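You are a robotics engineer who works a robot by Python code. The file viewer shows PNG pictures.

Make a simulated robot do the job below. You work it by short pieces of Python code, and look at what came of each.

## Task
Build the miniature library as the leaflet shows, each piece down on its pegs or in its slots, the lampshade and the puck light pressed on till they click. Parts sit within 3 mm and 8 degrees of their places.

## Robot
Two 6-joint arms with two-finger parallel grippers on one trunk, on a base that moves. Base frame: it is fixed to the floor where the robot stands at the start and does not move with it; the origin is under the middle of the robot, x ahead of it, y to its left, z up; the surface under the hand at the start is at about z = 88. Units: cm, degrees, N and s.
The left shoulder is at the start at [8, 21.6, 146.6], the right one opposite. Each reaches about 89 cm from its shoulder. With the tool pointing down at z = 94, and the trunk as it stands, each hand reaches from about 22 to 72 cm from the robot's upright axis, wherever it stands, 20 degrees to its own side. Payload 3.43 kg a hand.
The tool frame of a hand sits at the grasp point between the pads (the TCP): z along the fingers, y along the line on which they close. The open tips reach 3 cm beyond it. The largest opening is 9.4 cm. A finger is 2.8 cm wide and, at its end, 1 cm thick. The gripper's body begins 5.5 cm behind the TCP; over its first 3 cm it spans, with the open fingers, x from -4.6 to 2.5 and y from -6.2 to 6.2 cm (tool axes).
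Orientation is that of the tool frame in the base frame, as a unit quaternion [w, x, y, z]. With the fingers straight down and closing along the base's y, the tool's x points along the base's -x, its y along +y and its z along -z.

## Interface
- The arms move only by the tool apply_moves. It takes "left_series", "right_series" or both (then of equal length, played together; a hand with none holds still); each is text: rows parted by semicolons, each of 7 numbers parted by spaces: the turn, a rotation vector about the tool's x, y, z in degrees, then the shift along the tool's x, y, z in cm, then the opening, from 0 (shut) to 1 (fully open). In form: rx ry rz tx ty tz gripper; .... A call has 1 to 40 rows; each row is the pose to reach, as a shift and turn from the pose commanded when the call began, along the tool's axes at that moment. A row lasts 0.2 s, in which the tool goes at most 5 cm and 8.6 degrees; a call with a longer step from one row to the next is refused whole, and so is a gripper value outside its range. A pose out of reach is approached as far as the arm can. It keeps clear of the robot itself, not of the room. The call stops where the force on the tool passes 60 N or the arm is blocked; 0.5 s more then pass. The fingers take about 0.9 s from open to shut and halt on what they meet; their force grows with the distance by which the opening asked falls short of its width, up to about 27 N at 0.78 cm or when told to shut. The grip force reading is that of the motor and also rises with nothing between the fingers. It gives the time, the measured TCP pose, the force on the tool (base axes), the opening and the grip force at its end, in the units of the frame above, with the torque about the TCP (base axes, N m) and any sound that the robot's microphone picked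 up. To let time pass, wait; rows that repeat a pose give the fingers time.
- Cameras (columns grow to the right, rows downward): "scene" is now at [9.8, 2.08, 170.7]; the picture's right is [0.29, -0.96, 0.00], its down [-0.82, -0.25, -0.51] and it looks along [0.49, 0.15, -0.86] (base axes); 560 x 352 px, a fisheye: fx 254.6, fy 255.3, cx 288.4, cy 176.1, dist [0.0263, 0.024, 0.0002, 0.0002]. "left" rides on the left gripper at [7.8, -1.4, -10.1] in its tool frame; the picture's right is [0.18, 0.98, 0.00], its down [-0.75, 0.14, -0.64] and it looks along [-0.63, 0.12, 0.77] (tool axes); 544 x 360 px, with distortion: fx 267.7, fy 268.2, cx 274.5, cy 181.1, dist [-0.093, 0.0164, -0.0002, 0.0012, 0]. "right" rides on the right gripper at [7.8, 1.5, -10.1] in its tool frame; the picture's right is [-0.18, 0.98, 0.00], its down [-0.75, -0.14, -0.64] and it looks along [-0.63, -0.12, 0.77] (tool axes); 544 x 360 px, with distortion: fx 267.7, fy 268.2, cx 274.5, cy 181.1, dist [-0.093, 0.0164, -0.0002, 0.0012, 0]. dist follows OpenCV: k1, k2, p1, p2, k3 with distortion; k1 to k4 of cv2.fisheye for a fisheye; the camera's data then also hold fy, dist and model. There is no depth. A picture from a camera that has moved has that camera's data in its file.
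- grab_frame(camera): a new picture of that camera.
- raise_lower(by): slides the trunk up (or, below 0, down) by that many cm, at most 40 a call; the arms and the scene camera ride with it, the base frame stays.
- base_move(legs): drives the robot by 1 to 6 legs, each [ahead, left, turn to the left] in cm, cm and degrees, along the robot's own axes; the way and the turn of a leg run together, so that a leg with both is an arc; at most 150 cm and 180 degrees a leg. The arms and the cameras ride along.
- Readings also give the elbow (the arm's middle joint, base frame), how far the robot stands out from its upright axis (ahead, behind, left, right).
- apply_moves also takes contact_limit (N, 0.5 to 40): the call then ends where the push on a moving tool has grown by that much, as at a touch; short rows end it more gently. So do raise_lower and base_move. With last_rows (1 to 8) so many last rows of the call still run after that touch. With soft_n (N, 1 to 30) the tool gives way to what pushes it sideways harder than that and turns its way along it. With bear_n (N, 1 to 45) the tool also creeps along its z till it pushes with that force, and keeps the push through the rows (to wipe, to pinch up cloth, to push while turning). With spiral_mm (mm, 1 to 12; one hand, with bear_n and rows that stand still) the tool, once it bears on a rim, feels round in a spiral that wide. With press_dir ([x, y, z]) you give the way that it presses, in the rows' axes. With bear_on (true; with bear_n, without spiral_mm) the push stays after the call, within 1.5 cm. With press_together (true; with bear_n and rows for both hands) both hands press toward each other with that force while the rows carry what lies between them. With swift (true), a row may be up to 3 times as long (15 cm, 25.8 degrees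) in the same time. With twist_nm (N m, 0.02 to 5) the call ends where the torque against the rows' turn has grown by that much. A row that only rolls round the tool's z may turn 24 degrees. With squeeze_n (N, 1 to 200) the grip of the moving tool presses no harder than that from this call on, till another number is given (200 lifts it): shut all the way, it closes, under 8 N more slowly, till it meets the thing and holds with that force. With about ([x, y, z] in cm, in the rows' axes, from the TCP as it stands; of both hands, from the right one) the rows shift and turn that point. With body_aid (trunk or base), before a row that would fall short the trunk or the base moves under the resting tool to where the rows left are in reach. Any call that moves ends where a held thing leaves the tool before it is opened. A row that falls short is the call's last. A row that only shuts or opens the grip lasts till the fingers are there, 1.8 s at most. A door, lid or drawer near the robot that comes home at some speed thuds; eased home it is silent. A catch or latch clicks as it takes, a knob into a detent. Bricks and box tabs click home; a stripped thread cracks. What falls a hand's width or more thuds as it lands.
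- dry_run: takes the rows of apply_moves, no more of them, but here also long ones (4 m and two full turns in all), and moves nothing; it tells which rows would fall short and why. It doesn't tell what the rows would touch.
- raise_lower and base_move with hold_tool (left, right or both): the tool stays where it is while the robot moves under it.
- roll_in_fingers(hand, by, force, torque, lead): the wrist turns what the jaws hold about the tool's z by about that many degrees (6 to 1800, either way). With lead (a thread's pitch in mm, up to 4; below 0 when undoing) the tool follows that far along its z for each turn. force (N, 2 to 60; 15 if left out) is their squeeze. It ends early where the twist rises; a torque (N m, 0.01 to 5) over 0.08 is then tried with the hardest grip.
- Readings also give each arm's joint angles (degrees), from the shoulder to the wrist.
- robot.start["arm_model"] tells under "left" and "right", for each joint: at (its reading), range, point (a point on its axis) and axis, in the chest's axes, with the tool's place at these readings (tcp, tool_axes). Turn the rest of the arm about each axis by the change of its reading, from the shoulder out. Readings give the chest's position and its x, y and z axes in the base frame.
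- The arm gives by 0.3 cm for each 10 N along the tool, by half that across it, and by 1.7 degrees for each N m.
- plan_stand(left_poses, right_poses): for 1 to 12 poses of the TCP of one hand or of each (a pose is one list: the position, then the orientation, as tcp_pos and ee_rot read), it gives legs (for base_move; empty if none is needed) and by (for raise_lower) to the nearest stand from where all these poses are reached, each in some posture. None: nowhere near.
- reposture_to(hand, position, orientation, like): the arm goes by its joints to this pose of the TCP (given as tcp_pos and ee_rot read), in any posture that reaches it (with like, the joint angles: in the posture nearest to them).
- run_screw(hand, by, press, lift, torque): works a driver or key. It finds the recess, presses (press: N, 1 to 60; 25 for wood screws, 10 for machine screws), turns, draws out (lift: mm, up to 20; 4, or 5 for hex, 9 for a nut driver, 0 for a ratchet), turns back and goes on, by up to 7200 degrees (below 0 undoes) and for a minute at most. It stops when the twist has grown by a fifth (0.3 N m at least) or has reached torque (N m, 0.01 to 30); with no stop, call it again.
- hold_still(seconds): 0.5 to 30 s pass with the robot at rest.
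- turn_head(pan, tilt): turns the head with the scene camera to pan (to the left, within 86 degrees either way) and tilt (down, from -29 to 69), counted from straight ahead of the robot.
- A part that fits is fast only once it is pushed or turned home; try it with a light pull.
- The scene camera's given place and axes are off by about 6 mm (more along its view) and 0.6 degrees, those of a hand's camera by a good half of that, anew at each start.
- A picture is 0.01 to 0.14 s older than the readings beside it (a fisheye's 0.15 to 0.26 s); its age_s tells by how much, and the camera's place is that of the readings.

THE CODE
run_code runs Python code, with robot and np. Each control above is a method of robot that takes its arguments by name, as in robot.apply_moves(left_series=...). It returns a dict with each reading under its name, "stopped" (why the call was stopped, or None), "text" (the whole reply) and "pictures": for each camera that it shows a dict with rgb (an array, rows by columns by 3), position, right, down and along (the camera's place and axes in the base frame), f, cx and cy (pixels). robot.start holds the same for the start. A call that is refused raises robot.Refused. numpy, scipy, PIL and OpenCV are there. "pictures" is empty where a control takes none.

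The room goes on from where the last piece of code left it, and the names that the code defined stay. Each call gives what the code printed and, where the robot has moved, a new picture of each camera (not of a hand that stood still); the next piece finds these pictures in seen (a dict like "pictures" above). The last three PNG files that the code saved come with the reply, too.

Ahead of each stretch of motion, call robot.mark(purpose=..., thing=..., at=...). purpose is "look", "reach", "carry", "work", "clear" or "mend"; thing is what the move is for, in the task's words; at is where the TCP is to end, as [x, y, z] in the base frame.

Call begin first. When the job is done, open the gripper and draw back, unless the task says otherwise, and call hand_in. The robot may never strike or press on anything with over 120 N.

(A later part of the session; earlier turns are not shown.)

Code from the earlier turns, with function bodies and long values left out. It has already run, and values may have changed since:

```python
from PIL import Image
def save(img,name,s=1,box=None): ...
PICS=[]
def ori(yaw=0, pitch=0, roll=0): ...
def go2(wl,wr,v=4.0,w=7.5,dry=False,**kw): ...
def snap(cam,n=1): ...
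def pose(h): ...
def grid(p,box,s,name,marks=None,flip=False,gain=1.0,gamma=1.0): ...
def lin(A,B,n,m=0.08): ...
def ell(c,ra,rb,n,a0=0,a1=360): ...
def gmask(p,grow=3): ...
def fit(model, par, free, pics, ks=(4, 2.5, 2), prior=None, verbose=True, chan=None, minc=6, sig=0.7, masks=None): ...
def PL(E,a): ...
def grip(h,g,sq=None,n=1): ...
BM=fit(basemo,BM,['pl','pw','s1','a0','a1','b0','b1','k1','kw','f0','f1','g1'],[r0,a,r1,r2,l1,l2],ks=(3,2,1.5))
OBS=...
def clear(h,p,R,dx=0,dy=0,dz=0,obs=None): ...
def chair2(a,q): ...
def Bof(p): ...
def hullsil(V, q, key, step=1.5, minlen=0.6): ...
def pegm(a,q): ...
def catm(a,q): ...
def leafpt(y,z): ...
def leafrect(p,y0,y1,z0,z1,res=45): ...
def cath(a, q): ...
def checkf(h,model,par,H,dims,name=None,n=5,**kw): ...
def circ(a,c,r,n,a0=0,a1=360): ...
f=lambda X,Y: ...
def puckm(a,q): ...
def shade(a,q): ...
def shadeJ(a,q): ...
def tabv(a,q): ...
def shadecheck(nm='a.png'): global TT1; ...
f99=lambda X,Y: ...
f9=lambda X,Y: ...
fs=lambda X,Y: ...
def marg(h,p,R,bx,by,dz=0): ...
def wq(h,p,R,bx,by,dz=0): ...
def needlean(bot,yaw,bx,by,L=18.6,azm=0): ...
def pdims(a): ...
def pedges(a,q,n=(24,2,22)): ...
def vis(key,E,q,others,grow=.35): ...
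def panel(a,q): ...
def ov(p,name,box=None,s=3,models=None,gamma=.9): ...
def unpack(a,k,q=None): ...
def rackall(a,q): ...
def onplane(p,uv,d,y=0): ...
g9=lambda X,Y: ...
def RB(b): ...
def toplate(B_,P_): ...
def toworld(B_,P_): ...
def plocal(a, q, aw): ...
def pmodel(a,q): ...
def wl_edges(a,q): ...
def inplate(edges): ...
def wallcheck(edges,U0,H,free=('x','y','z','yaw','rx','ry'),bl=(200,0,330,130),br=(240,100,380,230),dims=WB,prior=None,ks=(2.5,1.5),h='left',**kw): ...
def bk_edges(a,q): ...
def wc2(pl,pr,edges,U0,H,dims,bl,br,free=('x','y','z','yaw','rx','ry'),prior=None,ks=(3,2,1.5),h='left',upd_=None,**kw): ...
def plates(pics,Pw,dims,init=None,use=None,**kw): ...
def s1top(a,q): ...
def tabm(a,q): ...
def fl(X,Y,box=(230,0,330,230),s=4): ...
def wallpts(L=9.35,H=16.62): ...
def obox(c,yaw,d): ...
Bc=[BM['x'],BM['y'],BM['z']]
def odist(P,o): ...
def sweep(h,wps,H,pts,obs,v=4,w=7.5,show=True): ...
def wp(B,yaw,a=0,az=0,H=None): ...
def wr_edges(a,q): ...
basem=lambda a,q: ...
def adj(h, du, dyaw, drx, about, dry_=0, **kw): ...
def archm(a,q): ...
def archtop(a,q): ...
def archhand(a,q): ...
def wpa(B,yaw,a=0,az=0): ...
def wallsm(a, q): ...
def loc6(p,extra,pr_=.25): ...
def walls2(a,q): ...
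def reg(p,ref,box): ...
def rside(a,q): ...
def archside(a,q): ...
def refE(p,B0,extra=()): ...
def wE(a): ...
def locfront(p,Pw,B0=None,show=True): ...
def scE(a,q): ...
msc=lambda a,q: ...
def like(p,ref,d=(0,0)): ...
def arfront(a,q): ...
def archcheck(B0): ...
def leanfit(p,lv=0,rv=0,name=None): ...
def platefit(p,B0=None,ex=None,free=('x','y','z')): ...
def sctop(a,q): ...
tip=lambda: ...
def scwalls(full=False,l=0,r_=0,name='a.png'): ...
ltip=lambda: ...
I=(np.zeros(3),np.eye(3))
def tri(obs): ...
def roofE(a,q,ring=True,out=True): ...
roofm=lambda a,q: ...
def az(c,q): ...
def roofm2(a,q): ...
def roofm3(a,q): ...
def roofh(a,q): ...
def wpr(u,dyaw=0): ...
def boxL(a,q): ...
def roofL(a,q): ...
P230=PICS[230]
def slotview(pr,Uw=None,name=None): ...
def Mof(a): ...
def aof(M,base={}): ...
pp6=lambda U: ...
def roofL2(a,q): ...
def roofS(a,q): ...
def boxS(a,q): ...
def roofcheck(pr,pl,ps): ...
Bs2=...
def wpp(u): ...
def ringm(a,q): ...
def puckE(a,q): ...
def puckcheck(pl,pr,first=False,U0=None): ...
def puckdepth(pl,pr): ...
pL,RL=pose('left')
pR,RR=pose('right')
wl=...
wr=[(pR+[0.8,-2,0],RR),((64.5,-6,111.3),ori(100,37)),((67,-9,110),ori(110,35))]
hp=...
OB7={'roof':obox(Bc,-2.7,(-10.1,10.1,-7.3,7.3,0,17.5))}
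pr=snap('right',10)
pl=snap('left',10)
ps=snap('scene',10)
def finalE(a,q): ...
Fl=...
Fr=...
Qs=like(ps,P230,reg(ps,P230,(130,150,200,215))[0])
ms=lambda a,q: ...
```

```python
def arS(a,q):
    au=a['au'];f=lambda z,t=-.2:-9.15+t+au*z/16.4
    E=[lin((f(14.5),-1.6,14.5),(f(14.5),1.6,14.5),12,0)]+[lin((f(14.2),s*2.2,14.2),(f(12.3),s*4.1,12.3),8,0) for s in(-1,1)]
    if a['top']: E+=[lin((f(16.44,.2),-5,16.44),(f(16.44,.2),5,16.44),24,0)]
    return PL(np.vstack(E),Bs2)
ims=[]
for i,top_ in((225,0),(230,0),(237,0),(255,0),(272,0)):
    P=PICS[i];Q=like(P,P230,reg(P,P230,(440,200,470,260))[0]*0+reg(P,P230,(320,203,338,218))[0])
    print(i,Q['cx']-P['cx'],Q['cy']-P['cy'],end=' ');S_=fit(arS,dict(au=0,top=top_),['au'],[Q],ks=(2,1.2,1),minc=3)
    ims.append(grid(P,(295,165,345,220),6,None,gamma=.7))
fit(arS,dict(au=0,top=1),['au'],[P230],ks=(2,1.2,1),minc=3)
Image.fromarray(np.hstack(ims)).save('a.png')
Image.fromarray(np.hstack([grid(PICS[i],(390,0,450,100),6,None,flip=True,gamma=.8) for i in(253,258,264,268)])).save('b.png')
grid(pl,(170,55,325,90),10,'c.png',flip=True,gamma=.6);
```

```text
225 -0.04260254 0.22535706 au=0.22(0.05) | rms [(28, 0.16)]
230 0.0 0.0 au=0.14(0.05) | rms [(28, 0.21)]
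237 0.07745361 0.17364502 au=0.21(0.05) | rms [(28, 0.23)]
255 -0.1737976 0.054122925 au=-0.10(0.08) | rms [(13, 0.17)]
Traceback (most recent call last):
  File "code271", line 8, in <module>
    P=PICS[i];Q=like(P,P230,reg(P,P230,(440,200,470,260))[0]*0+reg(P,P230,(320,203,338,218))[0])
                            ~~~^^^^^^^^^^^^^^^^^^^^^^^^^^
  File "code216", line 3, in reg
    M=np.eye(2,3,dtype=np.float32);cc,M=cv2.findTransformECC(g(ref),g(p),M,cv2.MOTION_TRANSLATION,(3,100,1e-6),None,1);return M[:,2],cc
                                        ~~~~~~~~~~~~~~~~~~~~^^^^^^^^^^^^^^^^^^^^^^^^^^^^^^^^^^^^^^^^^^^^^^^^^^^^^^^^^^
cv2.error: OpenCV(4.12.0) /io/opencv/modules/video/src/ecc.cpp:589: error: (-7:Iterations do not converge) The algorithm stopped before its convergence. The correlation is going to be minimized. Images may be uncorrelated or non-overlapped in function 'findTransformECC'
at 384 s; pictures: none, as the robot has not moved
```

```python
ims=[]
for i in (225,230,255,272):
    P=PICS[i];Q=like(P,P230,reg(P,P230,(200,110,255,175) if i==225 and 0 else (205,135,232,178))[0])
    print(i,round(float(Q['cx']-P['cx']),2),round(float(Q['cy']-P['cy']),2),end=' ');S_=fit(arS,dict(au=0,top=0),['au'],[Q],ks=(2,1.2,1),minc=3)
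    ims.append(ov(Q,None,(295,165,345,220),8,[(arS,S_)],gamma=.7))
fit(arS,dict(au=0,top=1),['au'],[P230],ks=(2,1.2,1),minc=3)
Image.fromarray(np.hstack(ims)).save('a.png')
Image.fromarray(np.hstack([grid(PICS[i],(390,0,450,100),6,None,flip=True,gamma=.8) for i in(253,258,264,268)])).save('b.png')
grid(pl,(170,55,325,90),10,'c.png',flip=True,gamma=.6);
```

```text
225 0.69 -0.68 au=-0.25(0.05) | rms [(28, 0.08)]
230 0.0 0.0 au=0.14(0.05) | rms [(28, 0.21)]
255 0.44 -0.38 au=0.58(0.06) | rms [(14, 0.1)]
Traceback (most recent call last):
  File "code272", line 3, in <module>
    P=PICS[i];Q=like(P,P230,reg(P,P230,(200,110,255,175) if i==225 and 0 else (205,135,232,178))[0])
                            ~~~^^^^^^^^^^^^^^^^^^^^^^^^^^^^^^^^^^^^^^^^^^^^^^^^^^^^^^^^^^^^^^^^^
  File "code216", line 3, in reg
    M=np.eye(2,3,dtype=np.float32);cc,M=cv2.findTransformECC(g(ref),g(p),M,cv2.MOTION_TRANSLATION,(3,100,1e-6),None,1);return M[:,2],cc
                                        ~~~~~~~~~~~~~~~~~~~~^^^^^^^^^^^^^^^^^^^^^^^^^^^^^^^^^^^^^^^^^^^^^^^^^^^^^^^^^^
cv2.error: OpenCV(4.12.0) /io/opencv/modules/video/src/ecc.cpp:589: error: (-7:Iterations do not converge) The algorithm stopped before its convergence. The correlation is going to be minimized. Images may be uncorrelated or non-overlapped in function 'findTransformECC'
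at 384 s; pictures: none, as the robot has not moved
```

```python
ims=[]
for i in (225,230,255,272):
    P=PICS[i];dd=reg(P,P230,(345,70,395,108));Q=like(P,P230,dd[0])
    print(i,dd,end=' ');S_=fit(arS,dict(au=0,top=0),['au'],[Q],ks=(2,1.2,1),minc=3)
    ims.append(ov(Q,None,(295,165,345,220),8,[(arS,dict(S_,au=0))],gamma=.7))
fit(arS,dict(au=0,top=1),['au'],[P230],ks=(2,1.2,1),minc=3)
Image.fromarray(np.hstack(ims)).save('a.png')
Image.fromarray(np.hstack([grid(PICS[i],(390,0,450,100),6,None,flip=True,gamma=.8) for i in(253,258,264,268)])).save('b.png')
grid(pl,(170,55,325,90),10,'c.png',flip=True,gamma=.6);
```

```text
225 (array([-0.06, -0.03], dtype=float32), 0.9976066899042264) au=0.12(0.05) | rms [(28, 0.2)]
230 (array([-0., -0.], dtype=float32), 1.0000000117410655) au=0.14(0.05) | rms [(28, 0.21)]
255 (array([-0., -0.], dtype=float32), 0.9981652876036566) au=-0.16(0.08) | rms [(12, 0.19)]
272 (array([-0.06, -0.01], dtype=float32), 0.9934821486999543) au=-0.24(0.10) | rms [(10, 0.34)]
au=0.22(0.04) | rms [(43, 0.32)]
at 384 s; pictures: a.png, b.png, c.png
```

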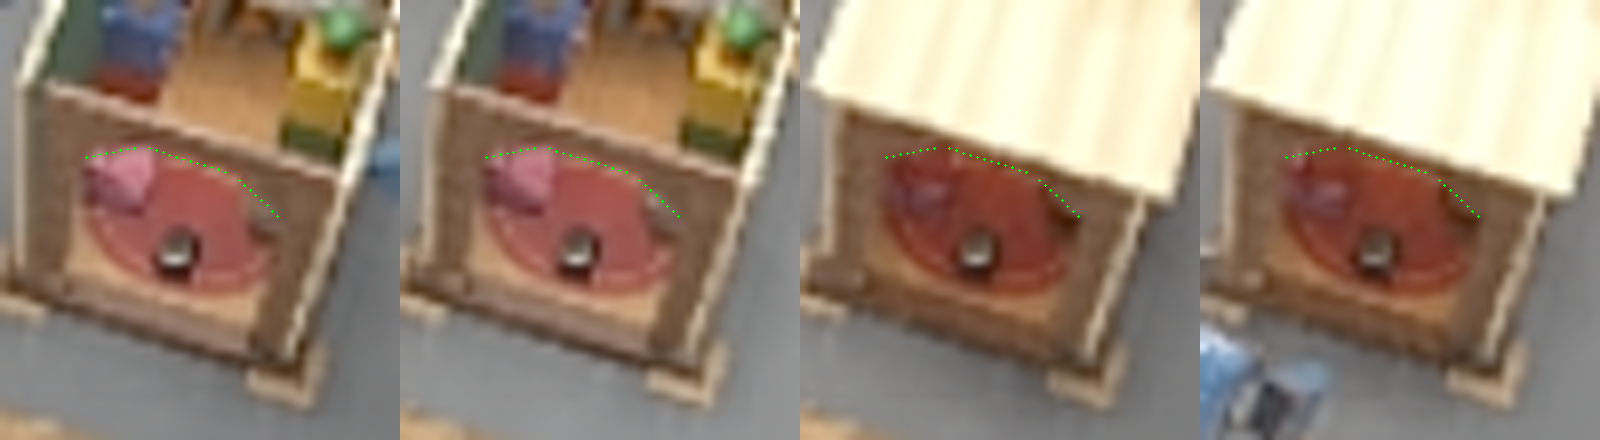

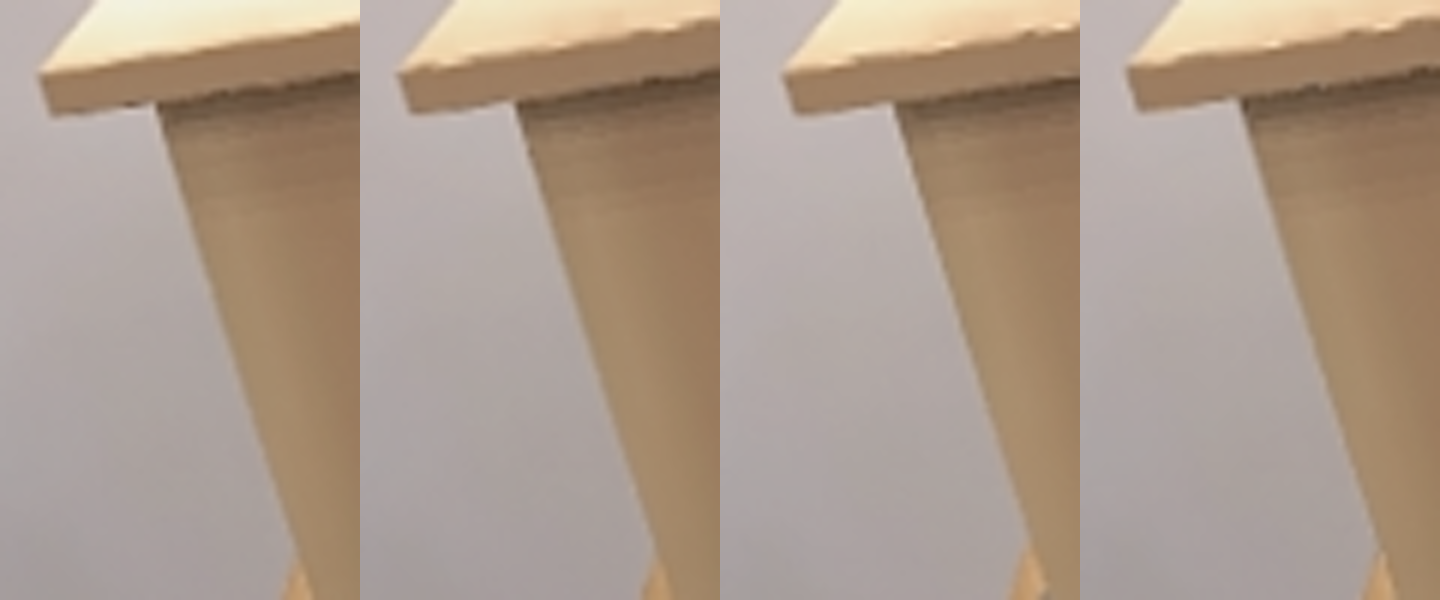

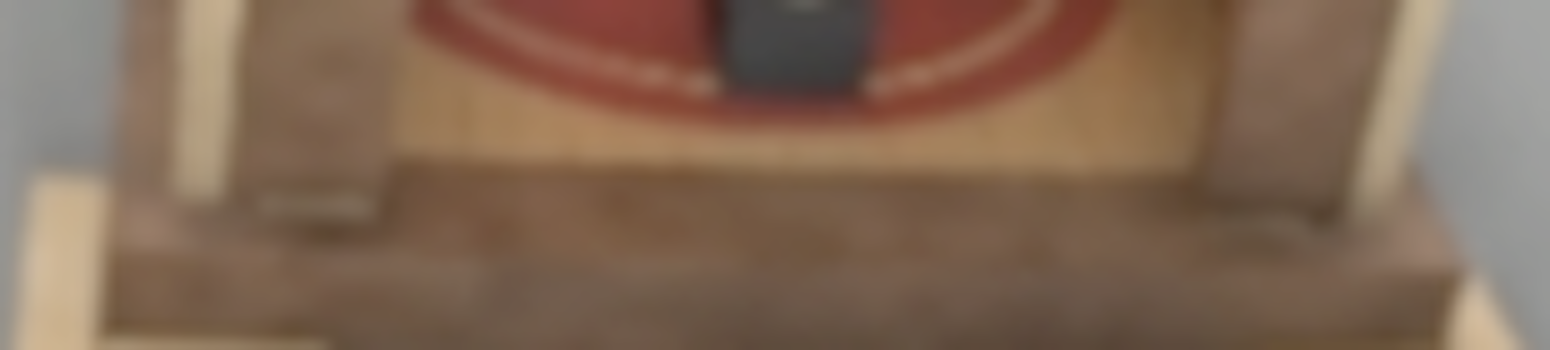

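Request:
hand_in()

```text
Handed in.
```

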